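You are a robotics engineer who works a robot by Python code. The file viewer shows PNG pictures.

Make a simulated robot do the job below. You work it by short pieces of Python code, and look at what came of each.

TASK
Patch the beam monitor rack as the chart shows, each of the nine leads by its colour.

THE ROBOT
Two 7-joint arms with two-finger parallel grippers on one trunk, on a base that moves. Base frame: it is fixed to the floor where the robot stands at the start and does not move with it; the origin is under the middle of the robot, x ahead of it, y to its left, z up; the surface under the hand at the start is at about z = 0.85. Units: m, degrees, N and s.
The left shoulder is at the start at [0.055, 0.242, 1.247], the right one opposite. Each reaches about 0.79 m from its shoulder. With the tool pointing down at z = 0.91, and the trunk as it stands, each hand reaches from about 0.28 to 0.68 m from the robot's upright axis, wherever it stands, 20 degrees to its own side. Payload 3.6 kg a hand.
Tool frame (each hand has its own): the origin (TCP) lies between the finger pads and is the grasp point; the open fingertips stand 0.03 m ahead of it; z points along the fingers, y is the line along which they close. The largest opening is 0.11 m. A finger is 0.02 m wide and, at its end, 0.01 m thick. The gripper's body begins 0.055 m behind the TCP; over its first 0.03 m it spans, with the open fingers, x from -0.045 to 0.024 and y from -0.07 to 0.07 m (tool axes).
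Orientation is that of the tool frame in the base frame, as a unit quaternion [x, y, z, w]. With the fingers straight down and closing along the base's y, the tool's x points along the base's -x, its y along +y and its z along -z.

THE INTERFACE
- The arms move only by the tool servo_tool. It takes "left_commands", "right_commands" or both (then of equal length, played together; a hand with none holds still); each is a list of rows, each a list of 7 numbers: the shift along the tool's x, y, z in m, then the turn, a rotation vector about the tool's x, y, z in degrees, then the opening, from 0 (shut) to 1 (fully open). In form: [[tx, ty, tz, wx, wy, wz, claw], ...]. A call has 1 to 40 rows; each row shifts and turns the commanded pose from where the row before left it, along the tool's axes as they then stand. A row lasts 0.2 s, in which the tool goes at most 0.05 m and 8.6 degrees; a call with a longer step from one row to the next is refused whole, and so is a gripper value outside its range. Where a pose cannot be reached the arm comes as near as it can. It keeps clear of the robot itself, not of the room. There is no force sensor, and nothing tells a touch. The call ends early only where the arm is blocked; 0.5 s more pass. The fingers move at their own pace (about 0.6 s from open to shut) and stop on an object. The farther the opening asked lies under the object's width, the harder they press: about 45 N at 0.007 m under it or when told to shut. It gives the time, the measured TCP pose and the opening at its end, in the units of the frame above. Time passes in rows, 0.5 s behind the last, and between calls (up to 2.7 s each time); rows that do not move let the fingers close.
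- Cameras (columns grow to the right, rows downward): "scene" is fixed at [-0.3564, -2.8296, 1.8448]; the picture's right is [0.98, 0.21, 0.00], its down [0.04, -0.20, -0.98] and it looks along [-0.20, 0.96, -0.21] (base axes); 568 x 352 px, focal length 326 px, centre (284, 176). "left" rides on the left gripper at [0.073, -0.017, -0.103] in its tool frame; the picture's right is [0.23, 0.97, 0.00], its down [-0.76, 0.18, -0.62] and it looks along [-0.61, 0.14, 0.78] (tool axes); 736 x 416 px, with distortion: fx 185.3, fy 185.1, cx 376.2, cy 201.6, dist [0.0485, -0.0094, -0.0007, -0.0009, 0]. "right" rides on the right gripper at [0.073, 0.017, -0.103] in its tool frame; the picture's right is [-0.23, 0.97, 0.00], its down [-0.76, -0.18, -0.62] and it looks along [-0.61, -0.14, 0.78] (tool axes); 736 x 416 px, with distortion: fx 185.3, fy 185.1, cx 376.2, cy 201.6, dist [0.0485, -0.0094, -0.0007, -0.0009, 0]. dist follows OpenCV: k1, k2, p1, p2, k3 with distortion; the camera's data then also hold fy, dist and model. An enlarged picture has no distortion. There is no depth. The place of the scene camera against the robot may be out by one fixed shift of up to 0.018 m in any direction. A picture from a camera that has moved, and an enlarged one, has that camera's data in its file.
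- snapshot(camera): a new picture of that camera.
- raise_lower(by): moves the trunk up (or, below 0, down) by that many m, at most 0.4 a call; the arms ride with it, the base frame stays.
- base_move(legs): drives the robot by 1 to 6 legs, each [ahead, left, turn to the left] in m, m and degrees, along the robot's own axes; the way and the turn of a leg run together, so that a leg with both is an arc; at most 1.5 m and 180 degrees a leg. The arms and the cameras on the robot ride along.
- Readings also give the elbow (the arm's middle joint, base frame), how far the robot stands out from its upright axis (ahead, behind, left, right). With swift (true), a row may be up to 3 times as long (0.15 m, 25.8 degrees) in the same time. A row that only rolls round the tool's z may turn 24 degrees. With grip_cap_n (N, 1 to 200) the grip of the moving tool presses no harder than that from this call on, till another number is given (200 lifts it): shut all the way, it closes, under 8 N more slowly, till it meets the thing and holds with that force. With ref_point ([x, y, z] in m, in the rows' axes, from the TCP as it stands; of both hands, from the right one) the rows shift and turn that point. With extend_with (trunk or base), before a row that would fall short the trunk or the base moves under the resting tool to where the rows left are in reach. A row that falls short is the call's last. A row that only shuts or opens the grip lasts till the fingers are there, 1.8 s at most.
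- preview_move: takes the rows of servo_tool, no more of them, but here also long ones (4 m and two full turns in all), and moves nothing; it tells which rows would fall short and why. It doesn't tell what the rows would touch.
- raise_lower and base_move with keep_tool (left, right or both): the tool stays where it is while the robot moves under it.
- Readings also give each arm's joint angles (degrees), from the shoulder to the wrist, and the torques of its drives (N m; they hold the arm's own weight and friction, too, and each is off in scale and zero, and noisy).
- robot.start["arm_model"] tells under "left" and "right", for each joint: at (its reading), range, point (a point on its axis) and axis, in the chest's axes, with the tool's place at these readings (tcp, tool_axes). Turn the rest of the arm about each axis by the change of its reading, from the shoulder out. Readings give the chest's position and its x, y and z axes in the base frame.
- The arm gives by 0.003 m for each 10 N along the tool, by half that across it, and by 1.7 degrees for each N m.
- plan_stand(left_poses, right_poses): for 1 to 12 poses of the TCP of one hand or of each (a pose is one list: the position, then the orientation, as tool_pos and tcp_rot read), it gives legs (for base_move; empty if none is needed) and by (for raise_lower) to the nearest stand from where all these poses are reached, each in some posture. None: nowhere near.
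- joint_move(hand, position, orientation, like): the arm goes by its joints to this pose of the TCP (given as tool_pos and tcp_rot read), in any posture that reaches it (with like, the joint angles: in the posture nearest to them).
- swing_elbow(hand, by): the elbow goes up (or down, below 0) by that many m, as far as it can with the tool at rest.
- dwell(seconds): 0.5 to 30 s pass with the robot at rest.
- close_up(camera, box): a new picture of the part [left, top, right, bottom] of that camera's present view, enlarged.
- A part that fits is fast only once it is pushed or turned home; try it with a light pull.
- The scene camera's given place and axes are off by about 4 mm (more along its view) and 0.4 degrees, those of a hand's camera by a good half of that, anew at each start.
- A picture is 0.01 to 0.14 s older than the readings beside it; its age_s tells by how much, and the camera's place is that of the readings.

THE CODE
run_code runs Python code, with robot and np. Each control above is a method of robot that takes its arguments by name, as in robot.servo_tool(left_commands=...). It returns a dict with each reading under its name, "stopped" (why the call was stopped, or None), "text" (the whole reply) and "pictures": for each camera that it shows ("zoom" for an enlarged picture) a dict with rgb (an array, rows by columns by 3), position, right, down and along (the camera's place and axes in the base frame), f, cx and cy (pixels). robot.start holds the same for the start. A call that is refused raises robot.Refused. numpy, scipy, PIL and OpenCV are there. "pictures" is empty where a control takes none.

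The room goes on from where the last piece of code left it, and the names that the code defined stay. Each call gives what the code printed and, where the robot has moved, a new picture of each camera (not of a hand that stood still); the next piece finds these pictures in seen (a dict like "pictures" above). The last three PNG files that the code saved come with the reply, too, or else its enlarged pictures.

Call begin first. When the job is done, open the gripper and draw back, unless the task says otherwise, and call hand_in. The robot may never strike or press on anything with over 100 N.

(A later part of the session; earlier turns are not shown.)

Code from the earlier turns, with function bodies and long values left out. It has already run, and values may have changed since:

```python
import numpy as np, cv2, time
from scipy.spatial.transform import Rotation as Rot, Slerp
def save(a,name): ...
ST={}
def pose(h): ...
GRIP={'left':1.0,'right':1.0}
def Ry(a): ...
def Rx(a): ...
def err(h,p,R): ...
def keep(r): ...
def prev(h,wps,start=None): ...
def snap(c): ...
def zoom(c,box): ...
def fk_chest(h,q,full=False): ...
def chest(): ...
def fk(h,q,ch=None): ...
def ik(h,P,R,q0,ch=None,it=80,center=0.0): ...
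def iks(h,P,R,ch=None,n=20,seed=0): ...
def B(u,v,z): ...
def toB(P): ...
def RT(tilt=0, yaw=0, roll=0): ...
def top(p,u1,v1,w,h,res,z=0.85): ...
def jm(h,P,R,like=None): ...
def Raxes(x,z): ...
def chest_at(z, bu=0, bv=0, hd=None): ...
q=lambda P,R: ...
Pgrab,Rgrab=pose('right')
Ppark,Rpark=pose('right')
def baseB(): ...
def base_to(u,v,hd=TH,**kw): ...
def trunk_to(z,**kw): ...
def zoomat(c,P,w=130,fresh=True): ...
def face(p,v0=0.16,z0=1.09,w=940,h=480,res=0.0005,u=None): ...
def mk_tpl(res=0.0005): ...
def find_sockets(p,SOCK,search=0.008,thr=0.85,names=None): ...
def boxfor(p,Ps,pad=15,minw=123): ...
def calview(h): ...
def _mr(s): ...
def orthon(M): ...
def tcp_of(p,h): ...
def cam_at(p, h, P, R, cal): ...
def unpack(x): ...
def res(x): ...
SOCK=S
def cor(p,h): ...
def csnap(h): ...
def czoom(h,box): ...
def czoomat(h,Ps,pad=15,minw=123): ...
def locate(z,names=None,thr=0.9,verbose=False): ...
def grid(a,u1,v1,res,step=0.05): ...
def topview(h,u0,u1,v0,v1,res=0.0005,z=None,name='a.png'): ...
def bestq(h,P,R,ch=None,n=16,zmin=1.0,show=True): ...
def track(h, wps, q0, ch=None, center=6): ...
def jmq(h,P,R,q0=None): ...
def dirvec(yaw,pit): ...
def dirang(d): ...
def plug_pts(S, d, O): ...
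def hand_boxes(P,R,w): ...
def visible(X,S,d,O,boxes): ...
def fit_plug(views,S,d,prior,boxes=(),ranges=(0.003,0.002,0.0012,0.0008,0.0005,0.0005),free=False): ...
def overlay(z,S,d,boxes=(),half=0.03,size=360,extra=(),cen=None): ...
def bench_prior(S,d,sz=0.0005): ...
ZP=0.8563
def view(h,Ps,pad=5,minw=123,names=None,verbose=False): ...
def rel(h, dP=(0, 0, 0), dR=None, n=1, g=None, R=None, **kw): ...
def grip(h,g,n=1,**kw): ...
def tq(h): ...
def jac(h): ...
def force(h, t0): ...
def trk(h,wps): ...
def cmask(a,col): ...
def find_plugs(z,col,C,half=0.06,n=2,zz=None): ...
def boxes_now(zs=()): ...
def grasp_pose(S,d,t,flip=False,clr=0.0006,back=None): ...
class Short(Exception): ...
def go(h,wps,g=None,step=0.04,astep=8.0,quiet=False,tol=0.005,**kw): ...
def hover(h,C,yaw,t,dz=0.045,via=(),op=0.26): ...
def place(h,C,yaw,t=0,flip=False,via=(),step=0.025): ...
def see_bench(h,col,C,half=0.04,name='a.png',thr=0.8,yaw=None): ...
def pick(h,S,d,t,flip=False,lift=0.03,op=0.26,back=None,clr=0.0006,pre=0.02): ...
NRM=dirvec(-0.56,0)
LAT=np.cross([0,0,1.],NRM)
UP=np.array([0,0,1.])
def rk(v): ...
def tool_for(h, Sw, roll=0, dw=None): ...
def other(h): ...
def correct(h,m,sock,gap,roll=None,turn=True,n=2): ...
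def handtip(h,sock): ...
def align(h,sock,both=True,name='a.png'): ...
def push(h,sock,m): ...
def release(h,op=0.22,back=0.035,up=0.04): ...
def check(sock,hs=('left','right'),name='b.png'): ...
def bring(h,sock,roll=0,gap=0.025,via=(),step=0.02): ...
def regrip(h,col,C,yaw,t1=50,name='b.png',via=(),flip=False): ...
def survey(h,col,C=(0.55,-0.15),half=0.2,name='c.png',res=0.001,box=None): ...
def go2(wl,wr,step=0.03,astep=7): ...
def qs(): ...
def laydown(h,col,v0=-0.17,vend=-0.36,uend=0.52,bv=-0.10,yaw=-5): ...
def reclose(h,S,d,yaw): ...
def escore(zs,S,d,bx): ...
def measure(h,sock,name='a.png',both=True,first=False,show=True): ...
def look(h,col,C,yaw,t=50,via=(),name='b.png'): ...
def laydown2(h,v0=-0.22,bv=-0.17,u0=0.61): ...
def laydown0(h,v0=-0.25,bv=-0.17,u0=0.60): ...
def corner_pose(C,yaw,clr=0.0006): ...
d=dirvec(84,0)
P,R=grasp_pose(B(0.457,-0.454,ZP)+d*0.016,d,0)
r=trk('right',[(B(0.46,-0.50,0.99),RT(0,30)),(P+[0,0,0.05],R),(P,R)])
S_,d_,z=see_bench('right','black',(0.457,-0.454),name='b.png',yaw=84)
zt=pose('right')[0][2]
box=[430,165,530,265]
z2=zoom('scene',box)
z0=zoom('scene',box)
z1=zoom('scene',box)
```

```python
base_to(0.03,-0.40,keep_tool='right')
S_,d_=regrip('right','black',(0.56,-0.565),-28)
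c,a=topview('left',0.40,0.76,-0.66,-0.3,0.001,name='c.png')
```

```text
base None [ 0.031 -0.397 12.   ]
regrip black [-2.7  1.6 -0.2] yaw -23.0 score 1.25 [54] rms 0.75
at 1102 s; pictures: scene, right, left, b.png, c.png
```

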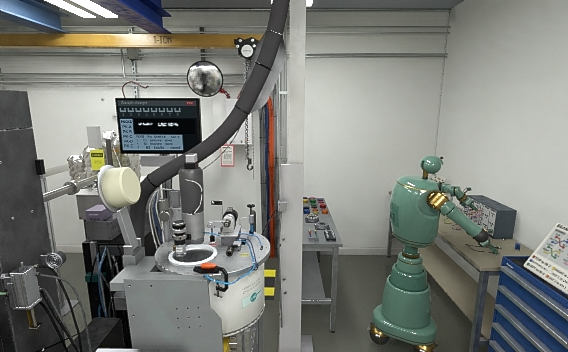

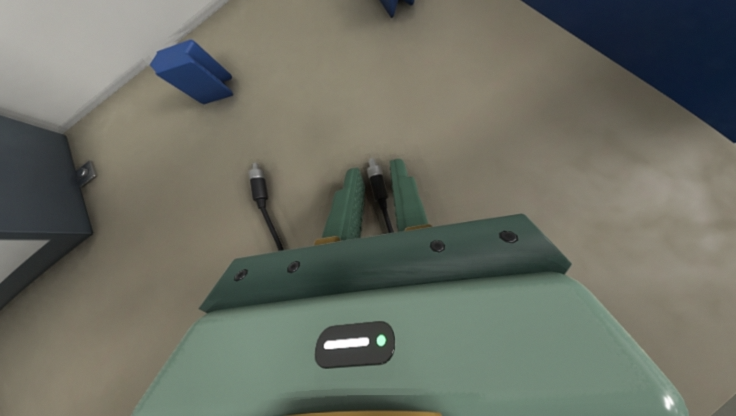

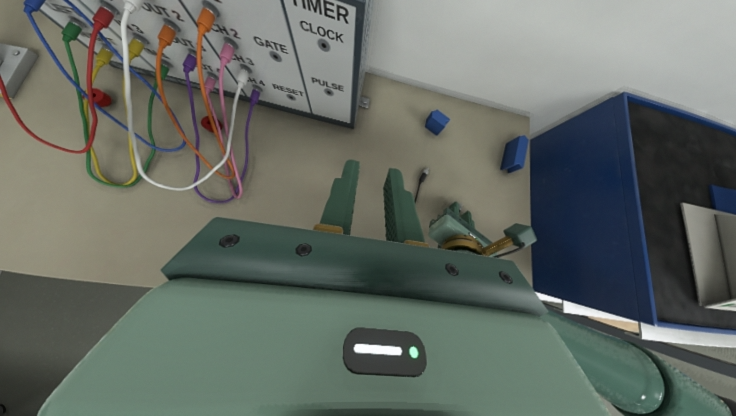

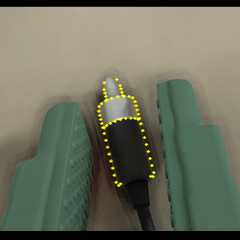

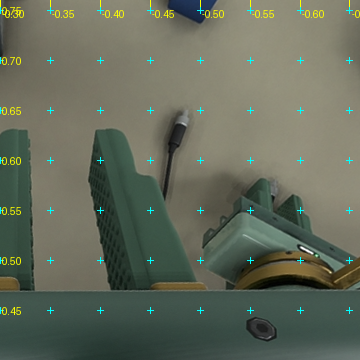

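```python
pick('right',S_,d_,50,lift=0.012,pre=0)
go('right',[(B(0.55,-0.635,0.90),RT(50,-3))],step=0.01)
base_to(0.03,-0.44,keep_tool='right')
robot.dwell(seconds=1)
L=[o for o in survey('left','black',(0.62,-0.48),0.045,name=None) if o[2]>1.0 and abs(dirang(o[1])[0])<60]
C=toB(L[0][0]-L[0][1]*0.016)[:2];yw=dirang(L[0][1])[0]
assert C[1]>-0.50 and -50<yw<5
S_,d_=look('left','black',C,yw,via=[(B(0.56,-0.42,1.02),RT(50,yw))])
pick('left',S_,d_,50,lift=0.03)
go2((B(0.56,-0.41,1.03),RT(50,0)),(B(0.55,-0.63,1.03),RT(50,0)),step=0.02)
base_to(0.02,-0.27)
P,R=tool_for('left',SOCK['GATE']-NRM*0.06,18)
go2((P+UP*0.02-LAT*0.02,R),(B(0.61,-0.40,1.03),RT(52,5)),step=0.02)
bring('left','GATE',18)
m=align('left','GATE')
```

```text
pick right err [ 0.8 -1.3  0.3] force [-0.6 -0.9  0.4] width 0.0104
right at [ 0.549  -0.6348  0.9009] err [-1.   0.2  0.9] [-0.3  0.  -0.3] w 0.0104 q [ 66  50 -97 111  26 -74 -66]
base None [ 0.034 -0.439 11.7  ]
black [(array([ 0.63 , -0.477]), -6, 1.0), (array([ 0.571, -0.447]), -168, 0.97), (array([ 0.595, -0.439]), 12, 0.96)]
black shoulder [ 0.6301 -0.4779  0.8563] yaw -29.7 score 1.08 [27] rms 0.66 nsock 0
black shoulder [ 0.6495 -0.4745  0.8563] yaw -2.6 score 1.14 [20] rms 0.60 nsock 0
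black shoulder [ 0.6326 -0.4794  0.8562] yaw -22.3 score 1.10 [35] rms 0.85 nsock 0
Traceback (most recent call last):
  File "code125", line 8, in <module>
    S_,d_=look('left','black',C,yw,via=[(B(0.56,-0.42,1.02),RT(50,yw))])
          ~~~~^^^^^^^^^^^^^^^^^^^^^^^^^^^^^^^^^^^^^^^^^^^^^^^^^^^^^^^^^^
  File "code85", line 9, in look
    raise Short('unsteady')
Short: unsteady
at 1113 s; pictures: scene, right, left, b.png
```

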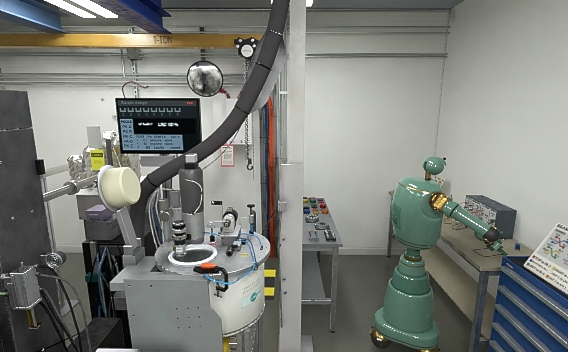

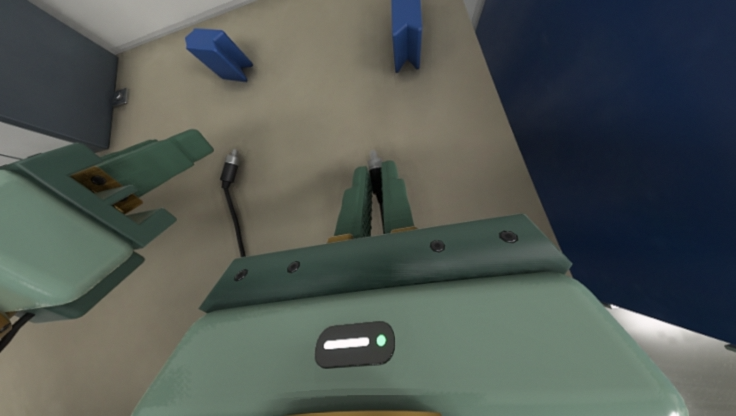

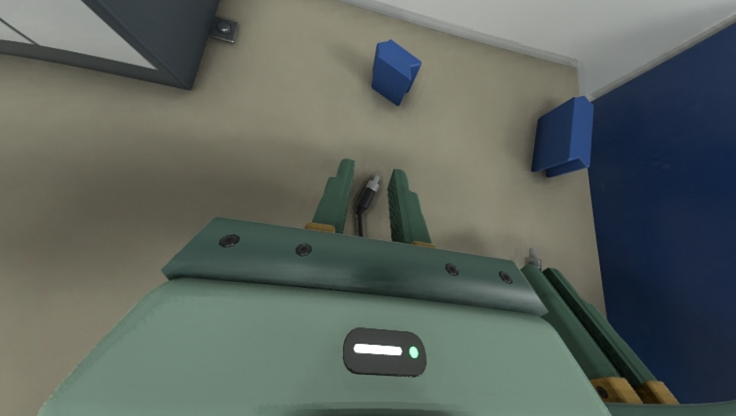

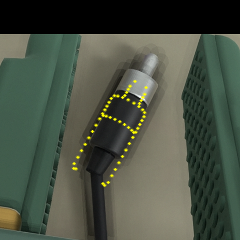

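```python
d0=dirvec(-22,0);S0_=B(0.6326,-0.4794,ZP)+d0*0.009
hover('left',toB(S0_-d0*0.016)[:2],-22,50,dz=0.04)
z=view('left',[S0_+d0*0.02,S0_-d0*0.045],5);bx=boxes_now([z])
c=[]
for o in(-0.003,0,0.003):
    S,d,inf=fit_plug([z],S0_+d0*o,d0,lambda S,d:bench_prior(S,d,0.0003),bx);c.append((escore([z],S,d,bx)[0],S,d));print(toB(S),dirang(d),c[-1][0])
_,S_,d_=max(c,key=lambda x:x[0]);save(overlay(z,S_,d_,bx,0.04,300),'b.png')
```

```text
[ 0.6382 -0.4817  0.8562] (np.float64(-22.900785422277085), np.float64(0.24355434282640007)) 0.6308896769557363
[ 0.6426 -0.483   0.8561] (np.float64(-20.685840448691962), np.float64(0.8454664073347985)) 0.9067980425143809
[ 0.6426 -0.483   0.8561] (np.float64(-20.671724247684978), np.float64(0.8407530662633723)) 0.9068923396030348
at 1114 s; pictures: scene, left, b.png
```

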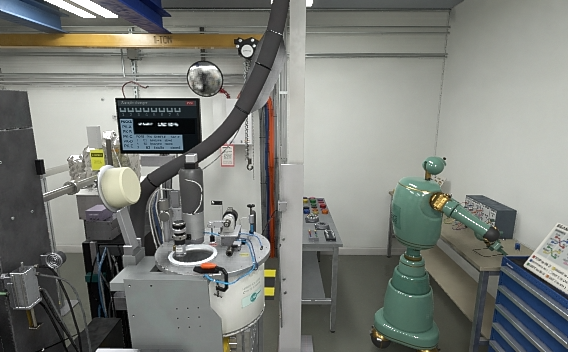

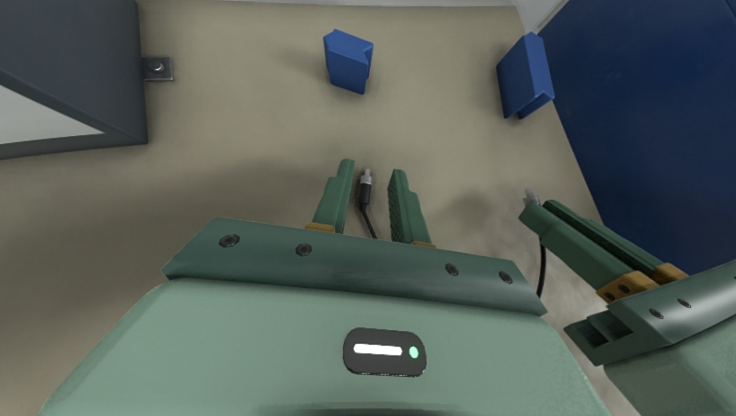

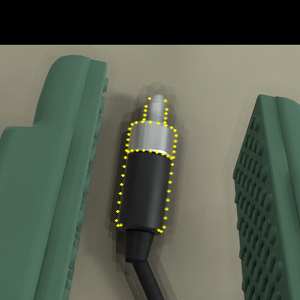

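```python
pick('left',S_,d_,50,lift=0.03)
go2((B(0.56,-0.41,1.03),RT(50,0)),(B(0.55,-0.63,1.03),RT(50,0)),step=0.02)
base_to(0.02,-0.27)
P,R=tool_for('left',SOCK['GATE']-NRM*0.06,18)
go2((P+UP*0.02-LAT*0.02,R),(B(0.61,-0.40,1.03),RT(52,5)),step=0.02)
bring('left','GATE',18)
m=align('left','GATE')
```

```text
pick left err [1.1 0.7 0.2] force [0.2 1.5 1.3] width 0.0104
base None [ 0.018 -0.271 12.   ]
left at [ 0.6483 -0.1875  1.0036] err [-0.  -0.6 -2.2] [ 0.  -0.1 -0. ] w 0.0104 q [ 81  16 -92  83  53 -94 -83]
left GATE tip(in,left,up) mm [-16.8  -0.3  -1.3] yaw -0.8 pitch 2.7 held [ 6.3 -0.1 38.6] sc [0.81 0.91] nsock [2, 4]
left GATE tip(in,left,up) mm [-4.5 -1.2 -0.4] yaw -0.2 pitch -0.1 held [ 6.5  0.  38.3] sc [0.66 0.63] nsock [2, 3]
at 1126 s; pictures: scene, right, left, a.png
```

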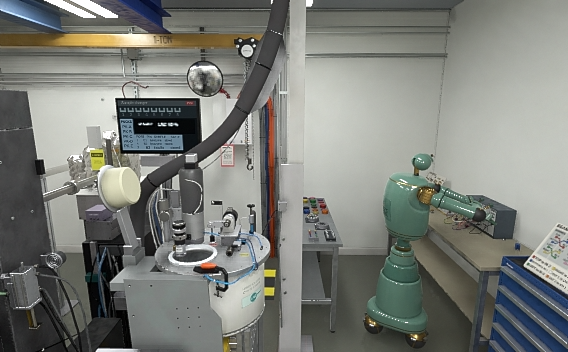

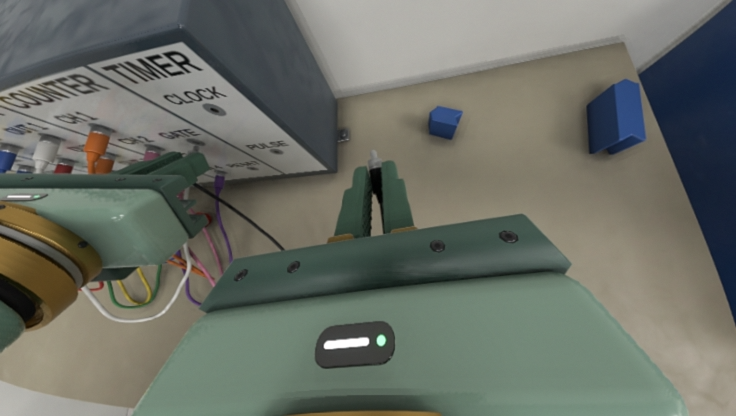

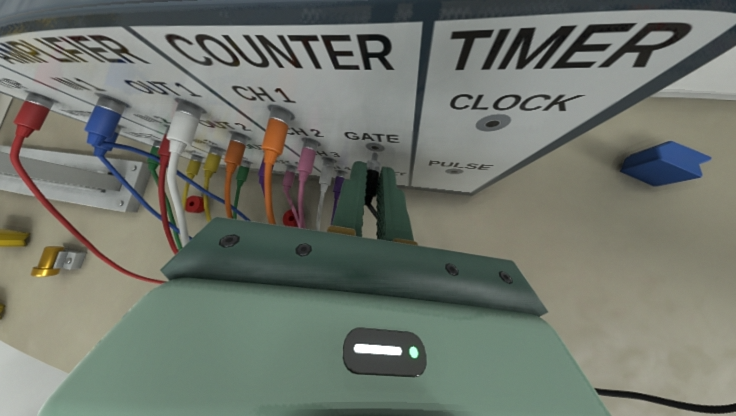

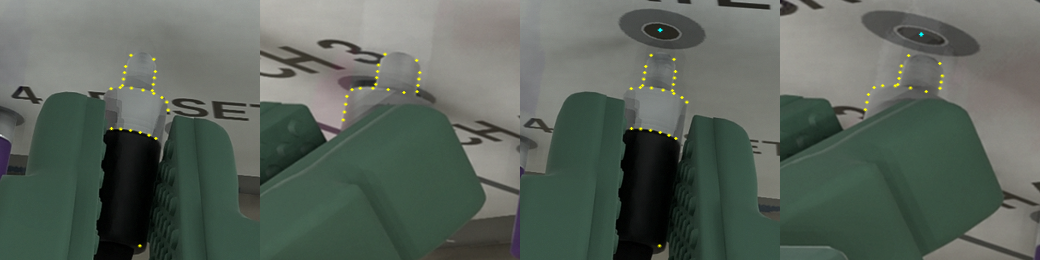

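```python
push('left','GATE',m);release('left',op=0.2)
check('GATE')
go('left',[(B(0.59,-0.17,1.09),RT(50,0)),(B(0.60,-0.09,1.095),RT(52,-8))],step=0.025)
base_to(0.02,-0.21,keep_tool='both')
bring('right','PULSE',20)
m=align('right','PULSE')
```

```text
[-1.   0.3  0.1] (2.5, array([ 1.3, -0.3,  0.6]), -3) (5.5, array([ 4.4, -0.1,  0.6]), -6) (8.5, array([ 5.8, -0.2,  1.2]), -9) (10.5, array([ 5.1, -0.3,  0.8]), -13) (12.5, array([ 9.2, -0.6, -0.8]), -11) (14.5, array([ 9.1, -0.3, -0. ]), -13) (16.5, array([10.5, -0.4,  1.6]), -16) (18.5, array([11.1, -0.4,  1.8]), -21)
pull test [ 9.3 -0.6 -0.8] [-4.9 -0.1  0.4]
Traceback (most recent call last):
  File "code128", line 1, in <module>
    push('left','GATE',m);release('left',op=0.2)
    ~~~~^^^^^^^^^^^^^^^^^
Short: came out
at 1131 s; pictures: scene, left, 2067_zoom.png, 2070_zoom.png, 2071_zoom.png
```

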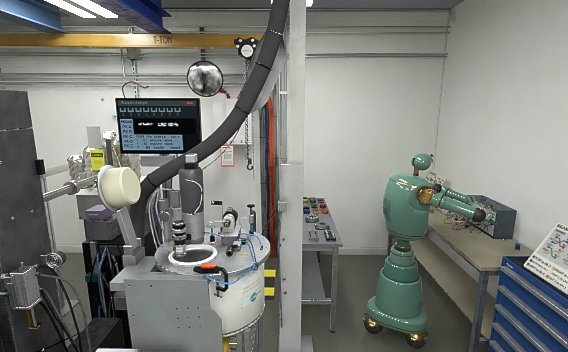

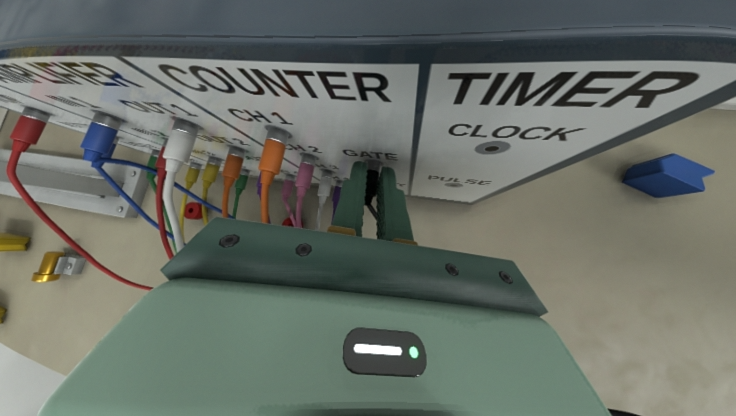

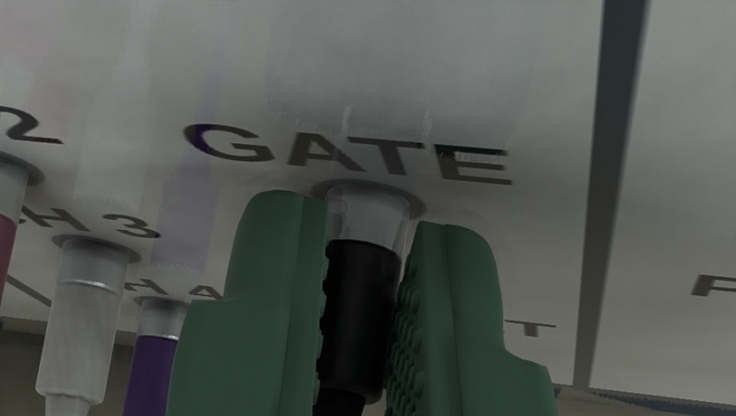

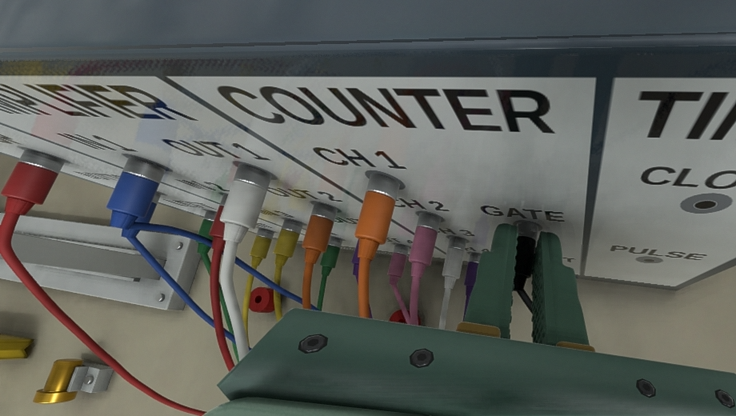

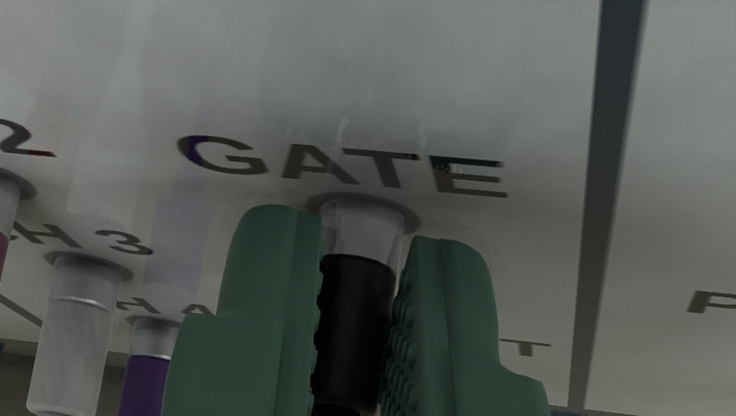

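```python
rel('left',-NRM*0.0025);release('left',op=0.2)
check('GATE')
go('left',[(B(0.59,-0.17,1.09),RT(50,0)),(B(0.60,-0.09,1.095),RT(52,-8))],step=0.025)
base_to(0.02,-0.21,keep_tool='both')
bring('right','PULSE',20)
m=align('right','PULSE')
```

```text
check GATE [-0.4 -0.3 -0.1] [-0.5 -1.9]
left at [ 0.5989 -0.0902  1.0951] err [-1.1 -0.2  0.1] [ 0.1  0.3 -0.1] w 0.0227 q [ 83  47 -81 112  58 -78 -92]
base None [ 0.015 -0.21  11.9  ]
right at [ 0.6479 -0.261   0.9642] err [ 0.3 -0.3 -1.3] [-0.   0.   0.3] w 0.0104 q [ 70  21 -84  84  38 -62 -74]
right PULSE tip(in,left,up) mm [-15.7  -0.5   1.1] yaw -0.2 pitch 2.9 held [ 7.4  0.3 38.2] sc [0.96 0.92] nsock [2, 3]
right PULSE tip(in,left,up) mm [-3.5 -0.  -0.7] yaw -0.4 pitch 0.2 held [ 7.1  0.3 38.7] sc [0.84 0.74] nsock [2, 2]
at 1142 s; pictures: scene, right, left, b.png, a.png
```

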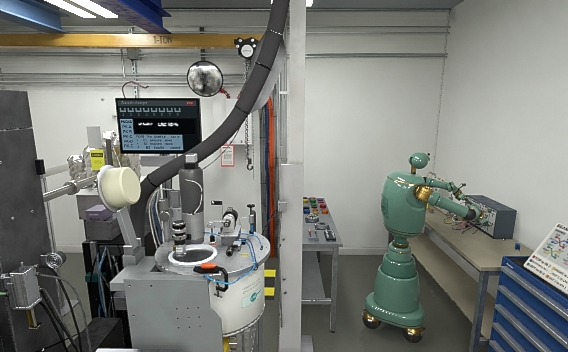

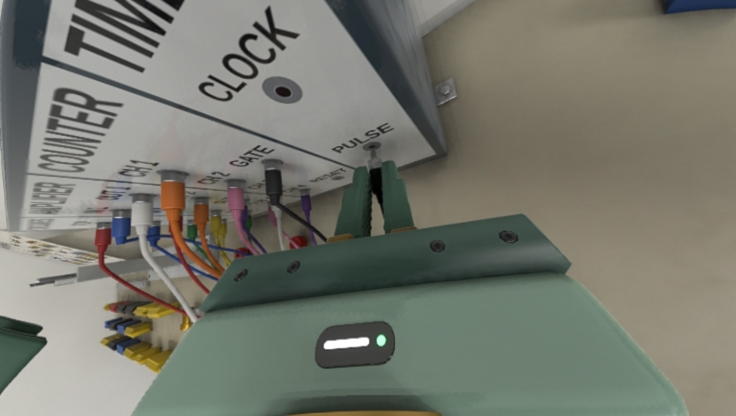

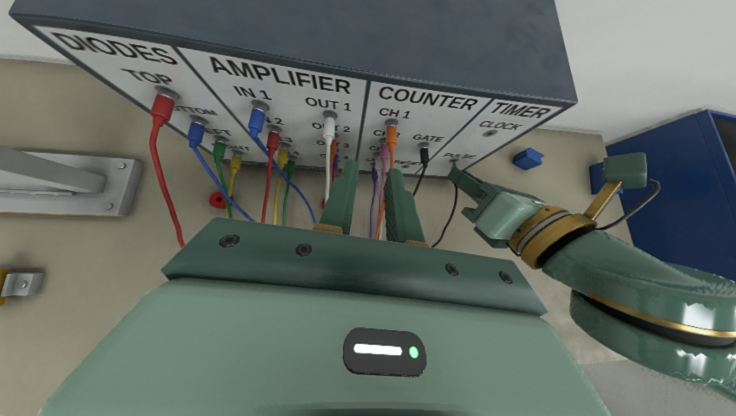

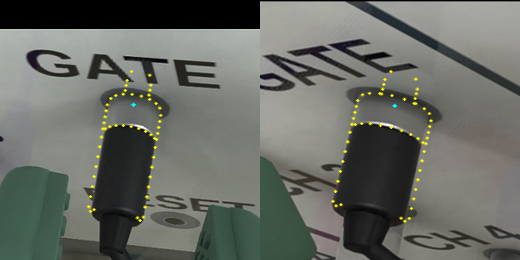

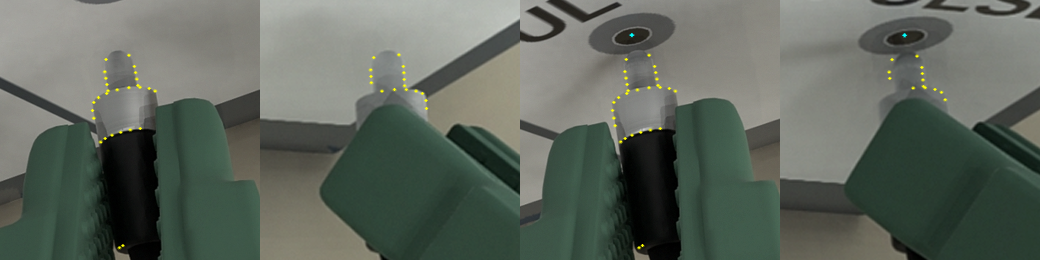

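```python
try: push('right','PULSE',m)
except Short as e:
    print('note',e)
    if 'came out' not in str(e): raise
    rel('right',-NRM*0.002)
release('right');check('PULSE')
go2((B(0.48,0.0,1.14),RT(50,0)),(B(0.50,-0.36,1.08),RT(45,10)))
base_to(0.0,-0.10)
go2((B(0.42,0.10,1.10),RT(50,-5)),(B(0.42,-0.22,1.10),RT(50,5)))
z=zoom('scene',[430,190,500,240]);save(z['rgb'],'c.png')
c,a=topview('right',0.40,0.76,-0.40,0.25,0.0007,z=0.86,name='a.png')
```

```text
[-1.1  0.5 -0.5] (2.5, array([ 1.4,  0.1, -0.6]), -2) (5.5, array([ 3.4,  0.2, -0.5]), -6) (8.5, array([ 4.3,  0.3, -0.7]), -10) (10.5, array([ 5.2,  0.2, -0.7]), -13) (12.5, array([ 9.2,  0.6, -1.1]), -13) (14.5, array([ 9.5,  0.5, -1.1]), -15) (16.5, array([ 9.5,  0.6, -1.2]), -22)
pull test [ 9.4  0.4 -1. ] [-1.7 -0.3 -1.1]
check PULSE [-0.4 -0.3 -0.3] [-0.6 -1.4]
base None [ 0.005 -0.096 11.6  ]
left [0.446  0.1052 1.1229] (array([0.0244, 0.0104, 0.0229]), array([-0.046 ,  0.0052,  2.8009])) [85.4, 59.4, -80.6, 144.0, 71.2, -105.1, -65.5]
Traceback (most recent call last):
  File "code130", line 9, in <module>
    go2((B(0.42,0.10,1.10),RT(50,-5)),(B(0.42,-0.22,1.10),RT(50,5)))
    ~~~^^^^^^^^^^^^^^^^^^^^^^^^^^^^^^^^^^^^^^^^^^^^^^^^^^^^^^^^^^^^^
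Short: None['row 2 (row 2: joint 4 at its end (1 is at the shoulder); short by 0.016 m and 1.0 degrees)']
at 1155 s; pictures: scene, right, left, b.png
```

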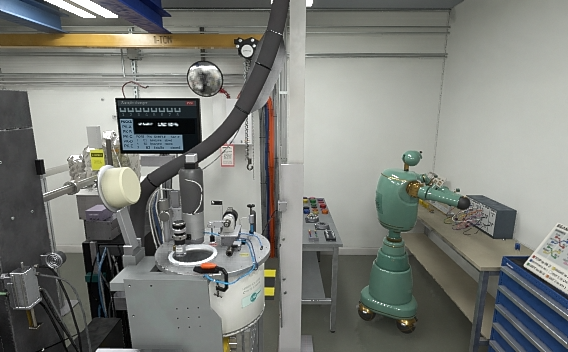

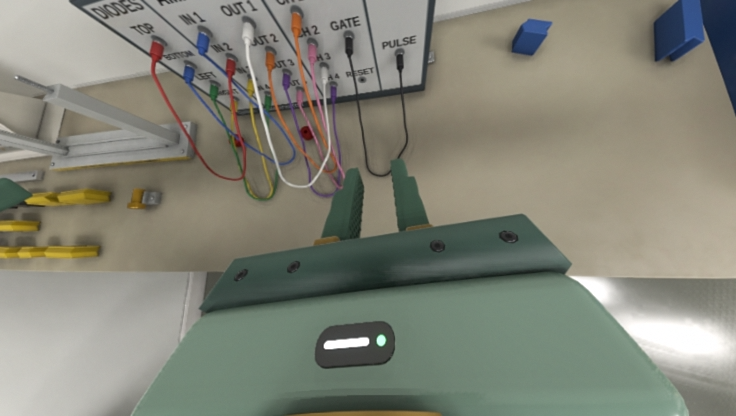

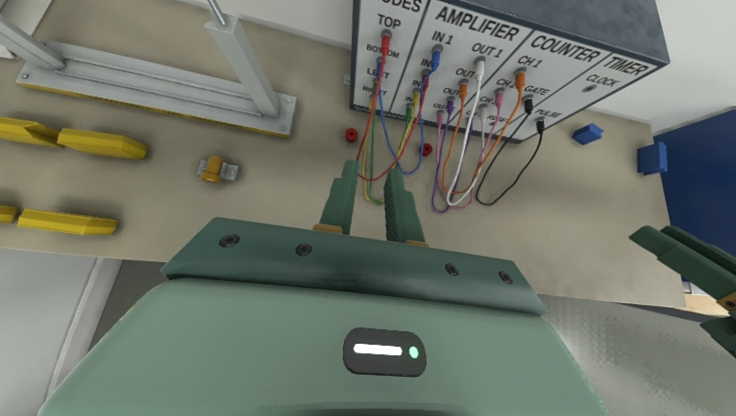

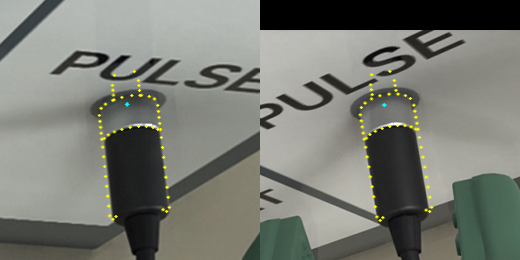

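```python
go('left',[(B(0.55,0.10,1.16),RT(40,0))])
base_to(0.04,-0.06);trunk_to(1.33)
go('left',[(B(0.68,0.07,1.135),RT(30,0))],step=0.025)
z=czoomat('left',[SOCK[k]-NRM*o for k in('TOP','RIGHT','IN1','IN4') for o in(0,0.03)],6);save(z['rgb'],'a.png')
go('left',[(B(0.68,-0.015,1.135),RT(30,0))],step=0.025)
z1=czoomat('left',[SOCK[k]-NRM*o for k in('IN1','IN4','OUT1','OUT4') for o in(0,0.03)],6);save(z1['rgb'],'b.png')
go('left',[(B(0.55,0.10,1.16),RT(40,0))])
go('right',[(B(0.56,-0.2,1.17),RT(35,0)),(B(0.68,-0.20,1.135),RT(30,0))],step=0.025)
z2=czoomat('right',[SOCK[k]-NRM*o for k in('CH1','CH4','PULSE','GATE') for o in(0,0.03)],6);save(z2['rgb'],'c.png')
go('right',[(B(0.55,-0.25,1.17),RT(40,0))])
```

```text
left at [0.5507 0.0998 1.1614] err [ 0.7 -0.2  1.4] [-0.2  0.1  0. ] w 0.0227 q [  93   47  -76  114   89 -102  -83]
base None [ 0.041 -0.064 11.8  ]
trunk None [0.0702, -0.0508, 1.329]
left at [0.6792 0.0706 1.1342] err [-0.8  0.6 -0.8] [0.2 0.2 0.5] w 0.0227 q [  82   22  -76   73   81  -91 -102]
left at [ 0.6784 -0.0169  1.135 ] err [-1.6 -1.9  0. ] [-0.1 -0.3 -0.1] w 0.0227 q [ 83   9 -78  64  79 -92 -98]
left at [0.5503 0.1017 1.1614] err [0.3 1.7 1.4] [-0.3  0.  -0.3] w 0.0227 q [  80   43  -78  118   76 -102  -75]
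right at [ 0.6801 -0.1991  1.1355] err [0.1 0.9 0.5] [ 0.1  0.1 -0.1] w 0.0245 q [  83   23  -79   73   82  -89 -102]
right at [ 0.549  -0.2516  1.1684] err [-1.  -1.6 -1.6] [-0.1 -0.1  0.1] w 0.0245 q [ 82  47 -81 120  77 -99 -77]
at 1168 s; pictures: scene, right, left, a.png, b.png, c.png
```

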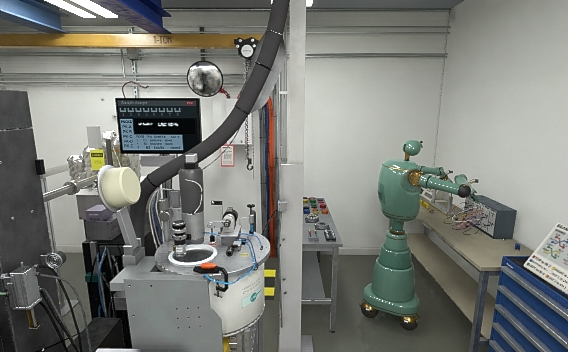

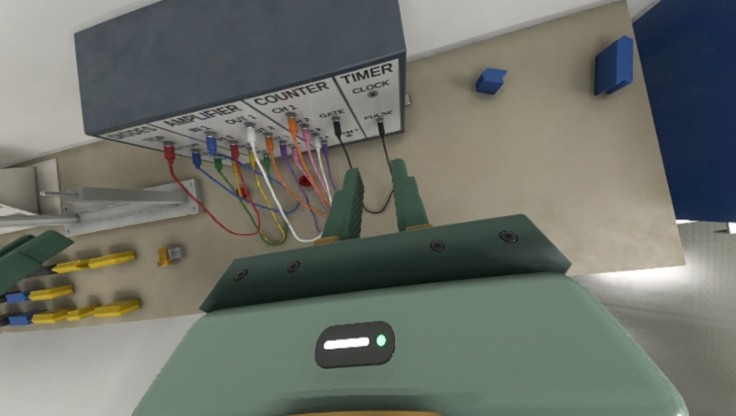

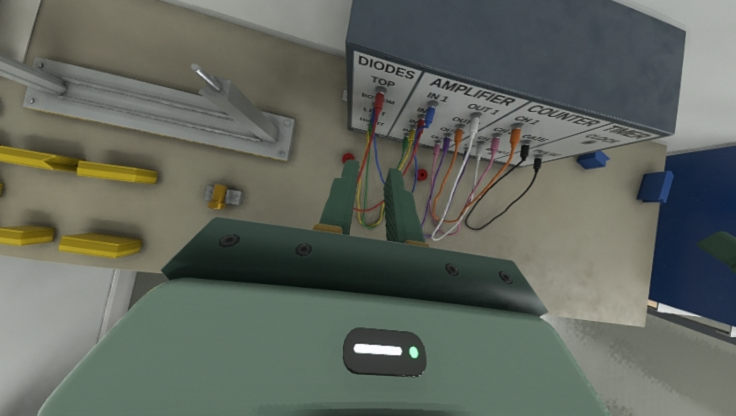

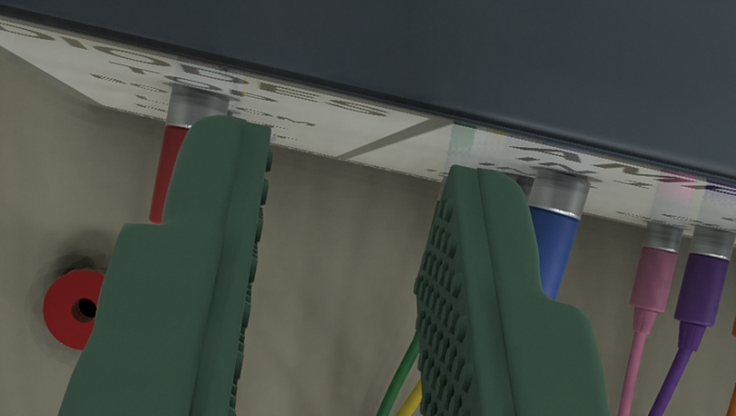

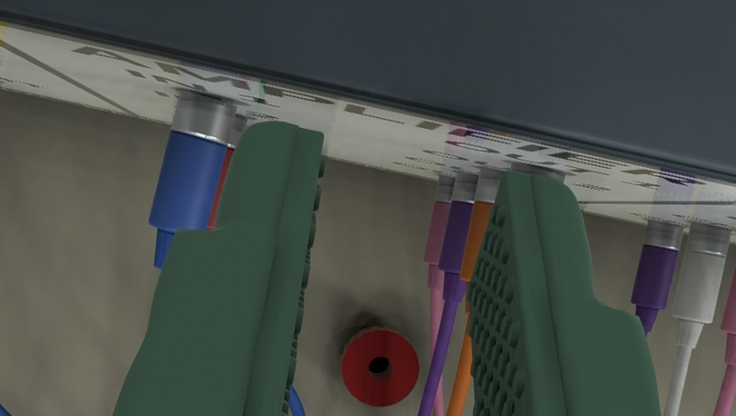

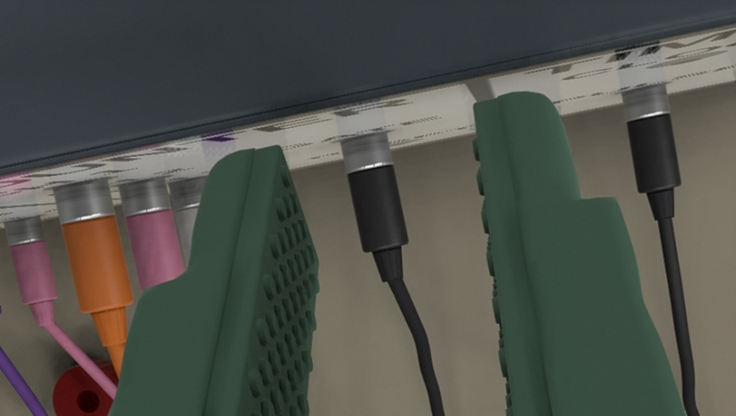

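```python
go('left',[(B(0.48,0.20,1.28),RT(45,0))],g=1.0)
go('right',[(B(0.52,-0.30,1.25),RT(40,0))],g=1.0)
trunk_to(1.4626)
base_to(0.0,-0.45)
bu,bv,_=baseB()
Pj=Ppark+B(bu-0.0586+0.0,bv+0.999,0.115)
jm('right',Pj,Rpark,[100.7,13.1,-115.4,33.7,-93.0,136.6,-117.6])
base_to(0.0,-0.999);base_to(0.06,-0.999);qs();print(toB(Ppark))
```

```text
left at [0.4792 0.2002 1.283 ] err [-0.8  0.2  3. ] [-0.  -0.   0.2] w 0.1096 q [  92   66  -69  136   96 -106  -79]
right at [ 0.5202 -0.2992  1.2503] err [0.2 0.8 0.3] [ 0.3 -0.2  0.2] w 0.1097 q [  92   57  -75  126   93 -104  -81]
trunk None [0.0568, -0.052, 1.4605]
base None [-0.005 -0.446 12.   ]
right None [ 0.5207 -0.6238  1.3322] [100.2, 15.3, -112.7, 37.7, -94.2, 136.0, -114.8]
base None [ 0.001 -0.999 11.4  ]
base None [ 0.057 -1.003 11.9  ]
{'left': (array([ 0.501, -0.742,  1.412]), array([  83,   64,  -63,  133,   95, -108,  -81]), array([ 0.25, -0.49,  1.46])), 'right': (array([ 0.578, -1.18 ,  1.332]), array([ 100,   15, -113,   38,  -94,  136, -115]), array([ 0.39, -1.3 ,  1.5 ]))}
[ 0.5836 -1.1785  1.2167]
at 1187 s; pictures: scene, right, left
```

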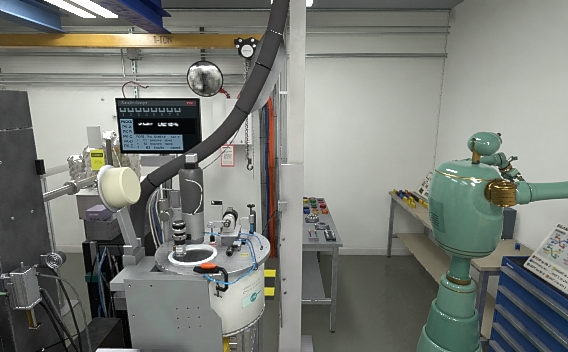

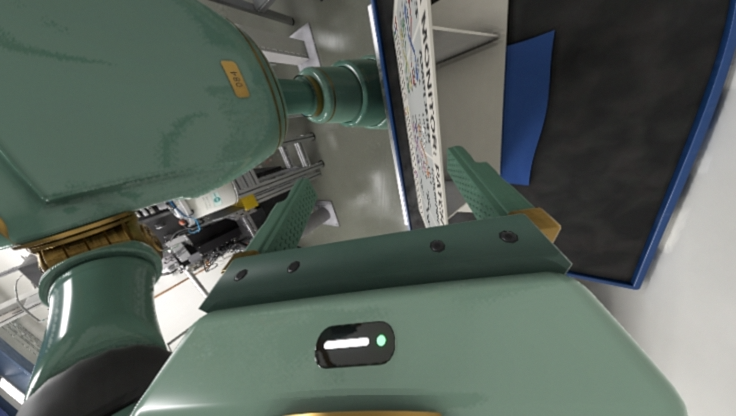

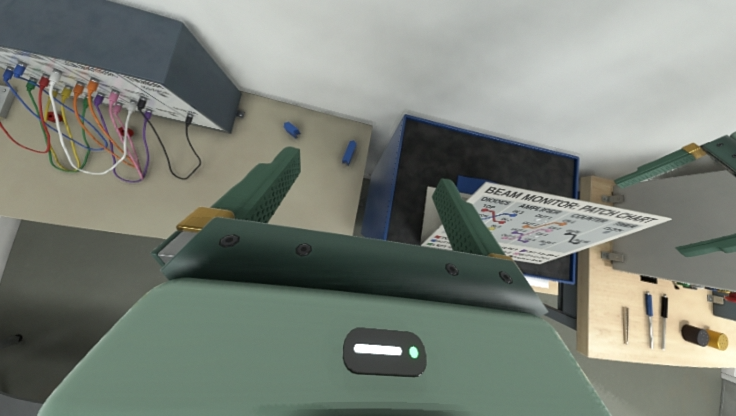

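```python
go('right',[(Ppark+B(0.005,0,0.11),Rpark)],step=0.01)
trunk_to(1.3845)
go('right',[(Ppark+B(0.004,0,0.03),Rpark),(Ppark,Rpark)],step=0.012)
grip('right',0.5)
z=zoom('right',[260,100,500,240])
```

```text
right at [ 0.5899 -1.1807  1.3273] err [ 1.3 -2.2  0.6] [ 0.2 -0.1 -0.1] w 0.1097 q [  99   10 -116   28  -96  141 -123]
trunk None [0.2741, -0.968, 1.3855]
right at [ 0.5845 -1.1771  1.2161] err [ 0.9  1.3 -0.6] [0. 0. 0.] w 0.1097 q [  98   16 -112   40  -92  130 -111]
at 1191 s; pictures: scene, right, left, 2179_zoom.png
```

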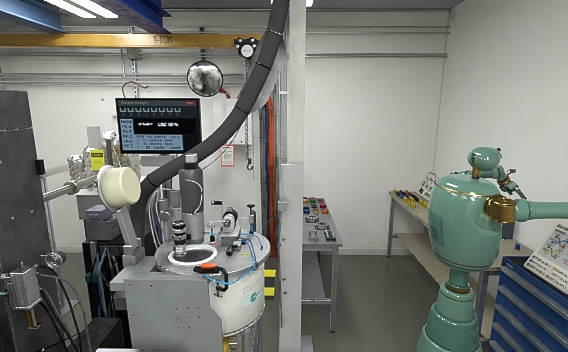

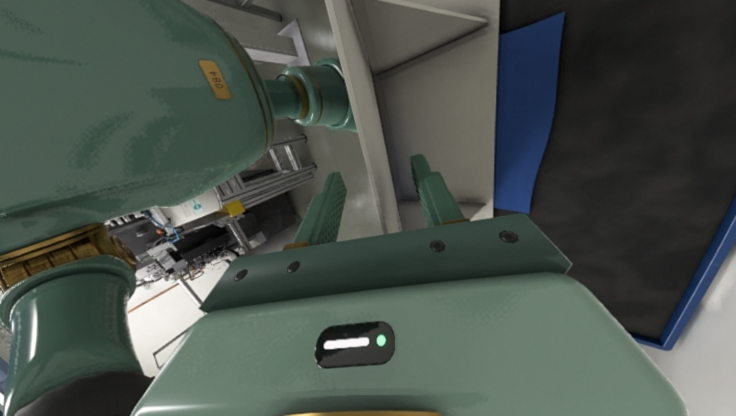

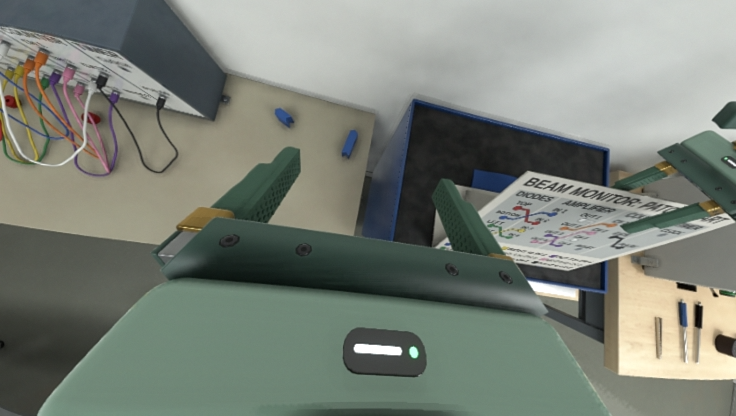

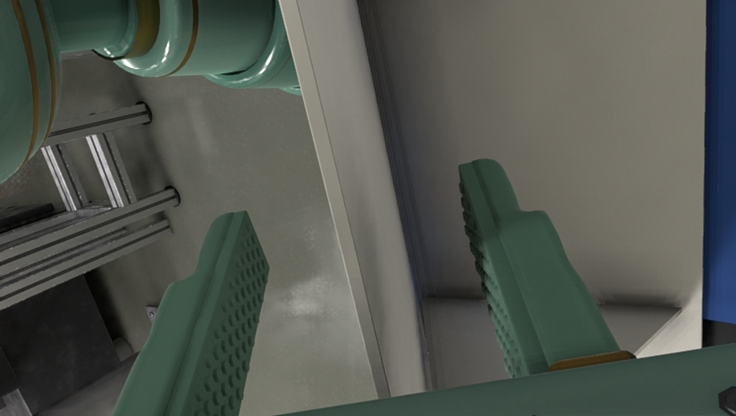

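```python
r=keep(robot.servo_tool(right_commands=[[0,0,0,0,0,0,0.2],[0,0,0,0,0,0,0.08],[0,0,0,0,0,0,0.0],[0,0,0,0,0,0,0]]));GRIP['right']=0
print(ST['right_width']);Pg2,Rg2=pose('right')
rel('right',[0,0,0.015],n=3);rel('right',B(-0.02,0,0.025),n=4);print(ST['right_width'],ST['right_joint torques'])
base_to(-0.09,-0.999)
base_to(-0.09,0.0)
qs()
go('left',[(B(0.42,0.20,1.25),RT(45,-25))])
z=zoom('scene',[415,165,525,265]);save(z['rgb'],'a.png')
```

```text
0.0029
0.0029 [17.33, -0.07, 6.74, -1.46, 0.78, 0.82, 0.07]
base None [-0.086 -0.997 11.5  ]
base None [-0.085 -0.007 11.1  ]
{'left': (array([0.355, 0.249, 1.334]), array([  82,   64,  -60,  134,   96, -110,  -80]), array([0.11, 0.5 , 1.37])), 'right': (array([ 0.414, -0.189,  1.257]), array([ 103,   22, -110,   52,  -91,  129, -104]), array([ 0.24, -0.34,  1.43]))}
left at [0.4199 0.1996 1.2484] err [-0.1 -0.4 -1.6] [-0.1 -0.2 -0. ] w 0.1096 q [  66   57  -59  119   79  -78 -123]
at 1205 s; pictures: scene, right, left, a.png
```

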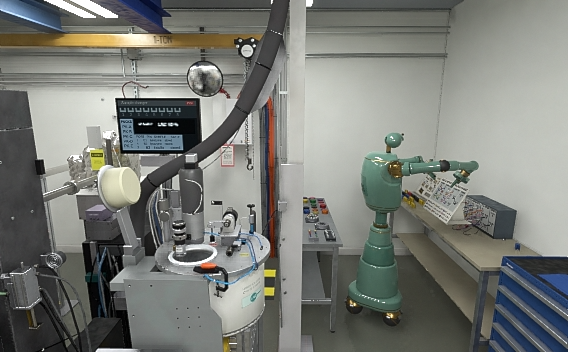

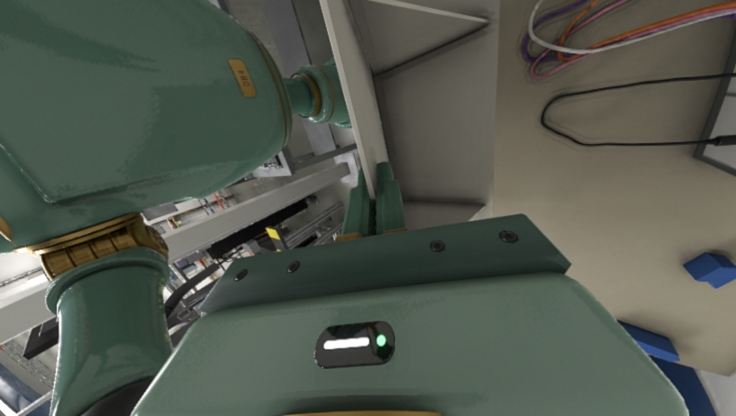

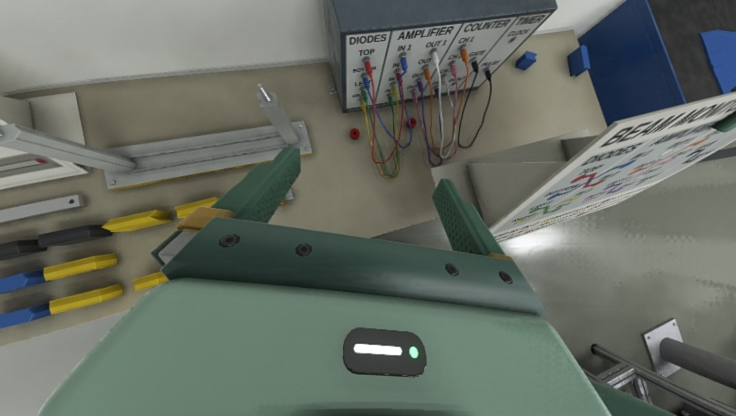

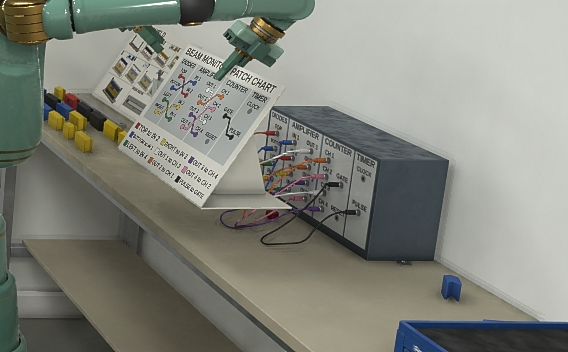

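```python
trunk_to(1.30)
base_to(0.01,0.0,keep_tool='both')
Rt=Rot.from_rotvec(B(0,1,0)*np.radians(2.0)).as_matrix()@Rgrab
go('right',[(B(0.425,-0.182,1.125),Rt)],step=0.01)
go('left',[(B(0.50,0.20,1.08),RT(50,-35))])
t0=tq('right');print(t0)
for i in range(16):
    rel('right',[0,0,-0.002]);f=force('right',t0)
    print(toB(pose('right')[0]),toB(f).round(1))
    if f[2]>2.0: break
z=zoom('scene',[425,195,505,265]);save(z['rgb'],'a.png')
z=czoomat('left',[B(0.46,0.04,0.85),B(0.66,0.1,0.85),B(0.55,-0.3,0.85)],10);save(z['rgb'],'b.png')
```

```text
trunk None [-0.0619, -0.0212, 1.3007]
base None [ 0.003 -0.001 12.1  ]
right at [ 0.4233 -0.1814  1.1264] err [-1.7  0.6  1.4] [ 0.2 -0.4 -0. ] w 0.0029 q [ 100   41 -102   89  -89  112  -76]
left at [0.5003 0.2008 1.081 ] err [0.3 0.8 1. ] [-0.2 -0.2  0.2] w 0.1096 q [  55   62  -63  121   63  -53 -138]
[14.47 -0.85  8.3  -0.45  0.92  0.82  0.03]
[ 0.4235 -0.1833  1.1235] [ 0.1 -0.1 -0.1]
[ 0.4237 -0.1821  1.1202] [-0.2 -0.3  0.1]
[ 0.4228 -0.1821  1.1205] [ 0.3 -0.6  0.6]
[ 0.4226 -0.1814  1.1175] [ 0.3 -0.1  0.2]
[ 0.4224 -0.1813  1.1162] [ 0.2 -0.4  0.7]
[ 0.4242 -0.1819  1.1136] [ 0.3 -0.3  0.6]
[ 0.4235 -0.1834  1.1106] [0.6 0.  0.7]
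[ 0.4221 -0.182   1.1098] [ 0.4 -0.5  0.7]
[ 0.4234 -0.1833  1.109 ] [0.5 0.1 0.2]
[ 0.4225 -0.1825  1.1061] [0.7 0.1 0.4]
[ 0.4234 -0.1833  1.104 ] [0.6 0.  0.5]
[ 0.4227 -0.1812  1.1019] [ 0.5 -0.   0.5]
[ 0.4217 -0.1827  1.1016] [0.6 0.1 2.8]
at 1219 s; pictures: scene, right, left, a.png, b.png
```

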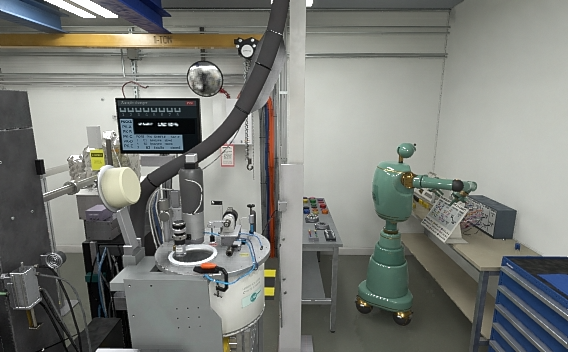

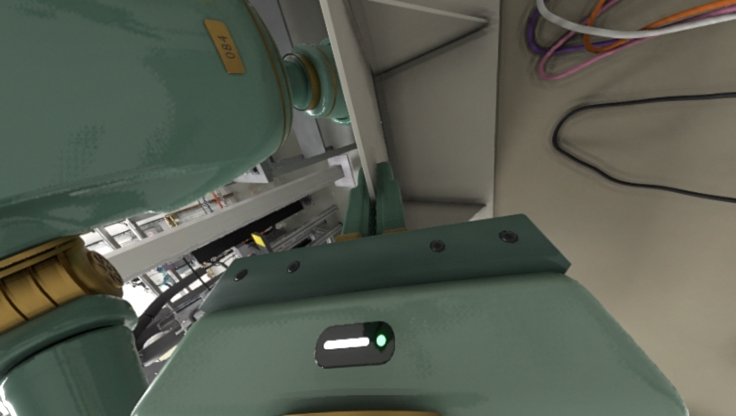

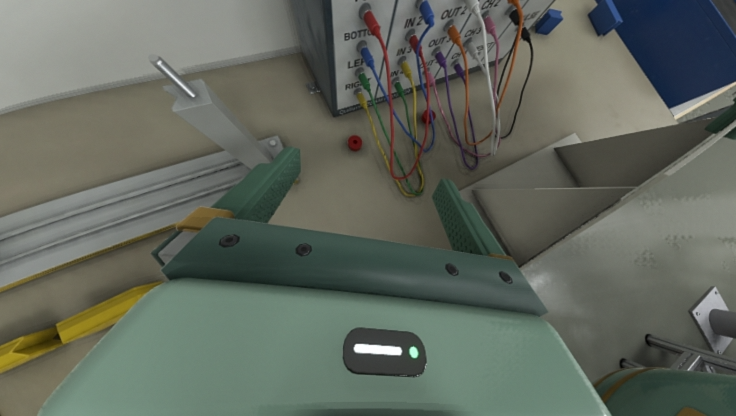

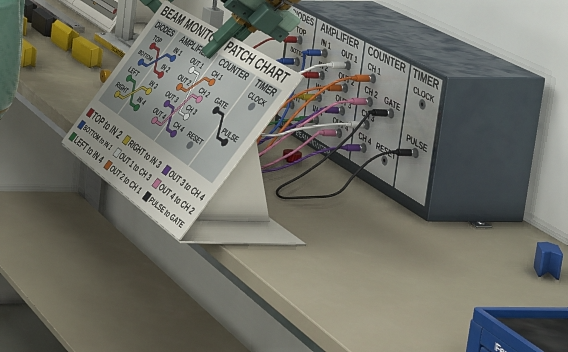

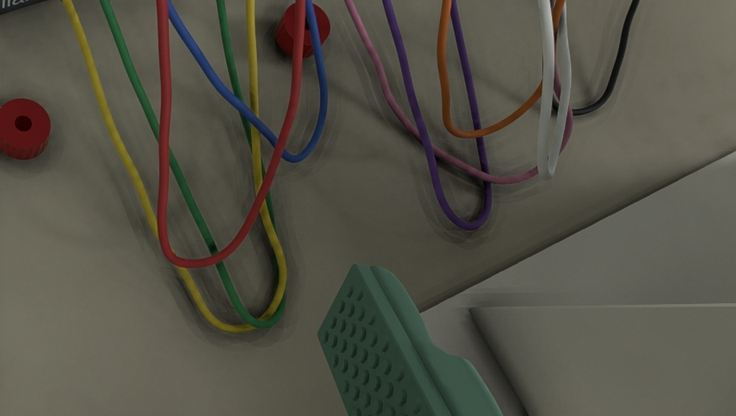

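```python
Rs=pose('right')[1]
rel('right',B(0.012,-0.007,0.0005),n=3,R=Rs)
ims=[]
for i in range(2):
    rel('right',B(0.022,0,0),n=5,R=Rs);print(toB(pose('right')[0]),toB(force('right',t0)).round(1))
    z=czoomat('left',[B(0.46,0.04,0.85),B(0.66,0.1,0.85),B(0.55,-0.3,0.85)],10);ims.append(z['rgb'])
save(ims[-1],'b.png')
```

```text
[ 0.457  -0.1904  1.1007] [-0.2  0.4  0.7]
[ 0.4784 -0.1895  1.102 ] [-1.8  0.4  3.3]
at 1223 s; pictures: scene, right, b.png
```

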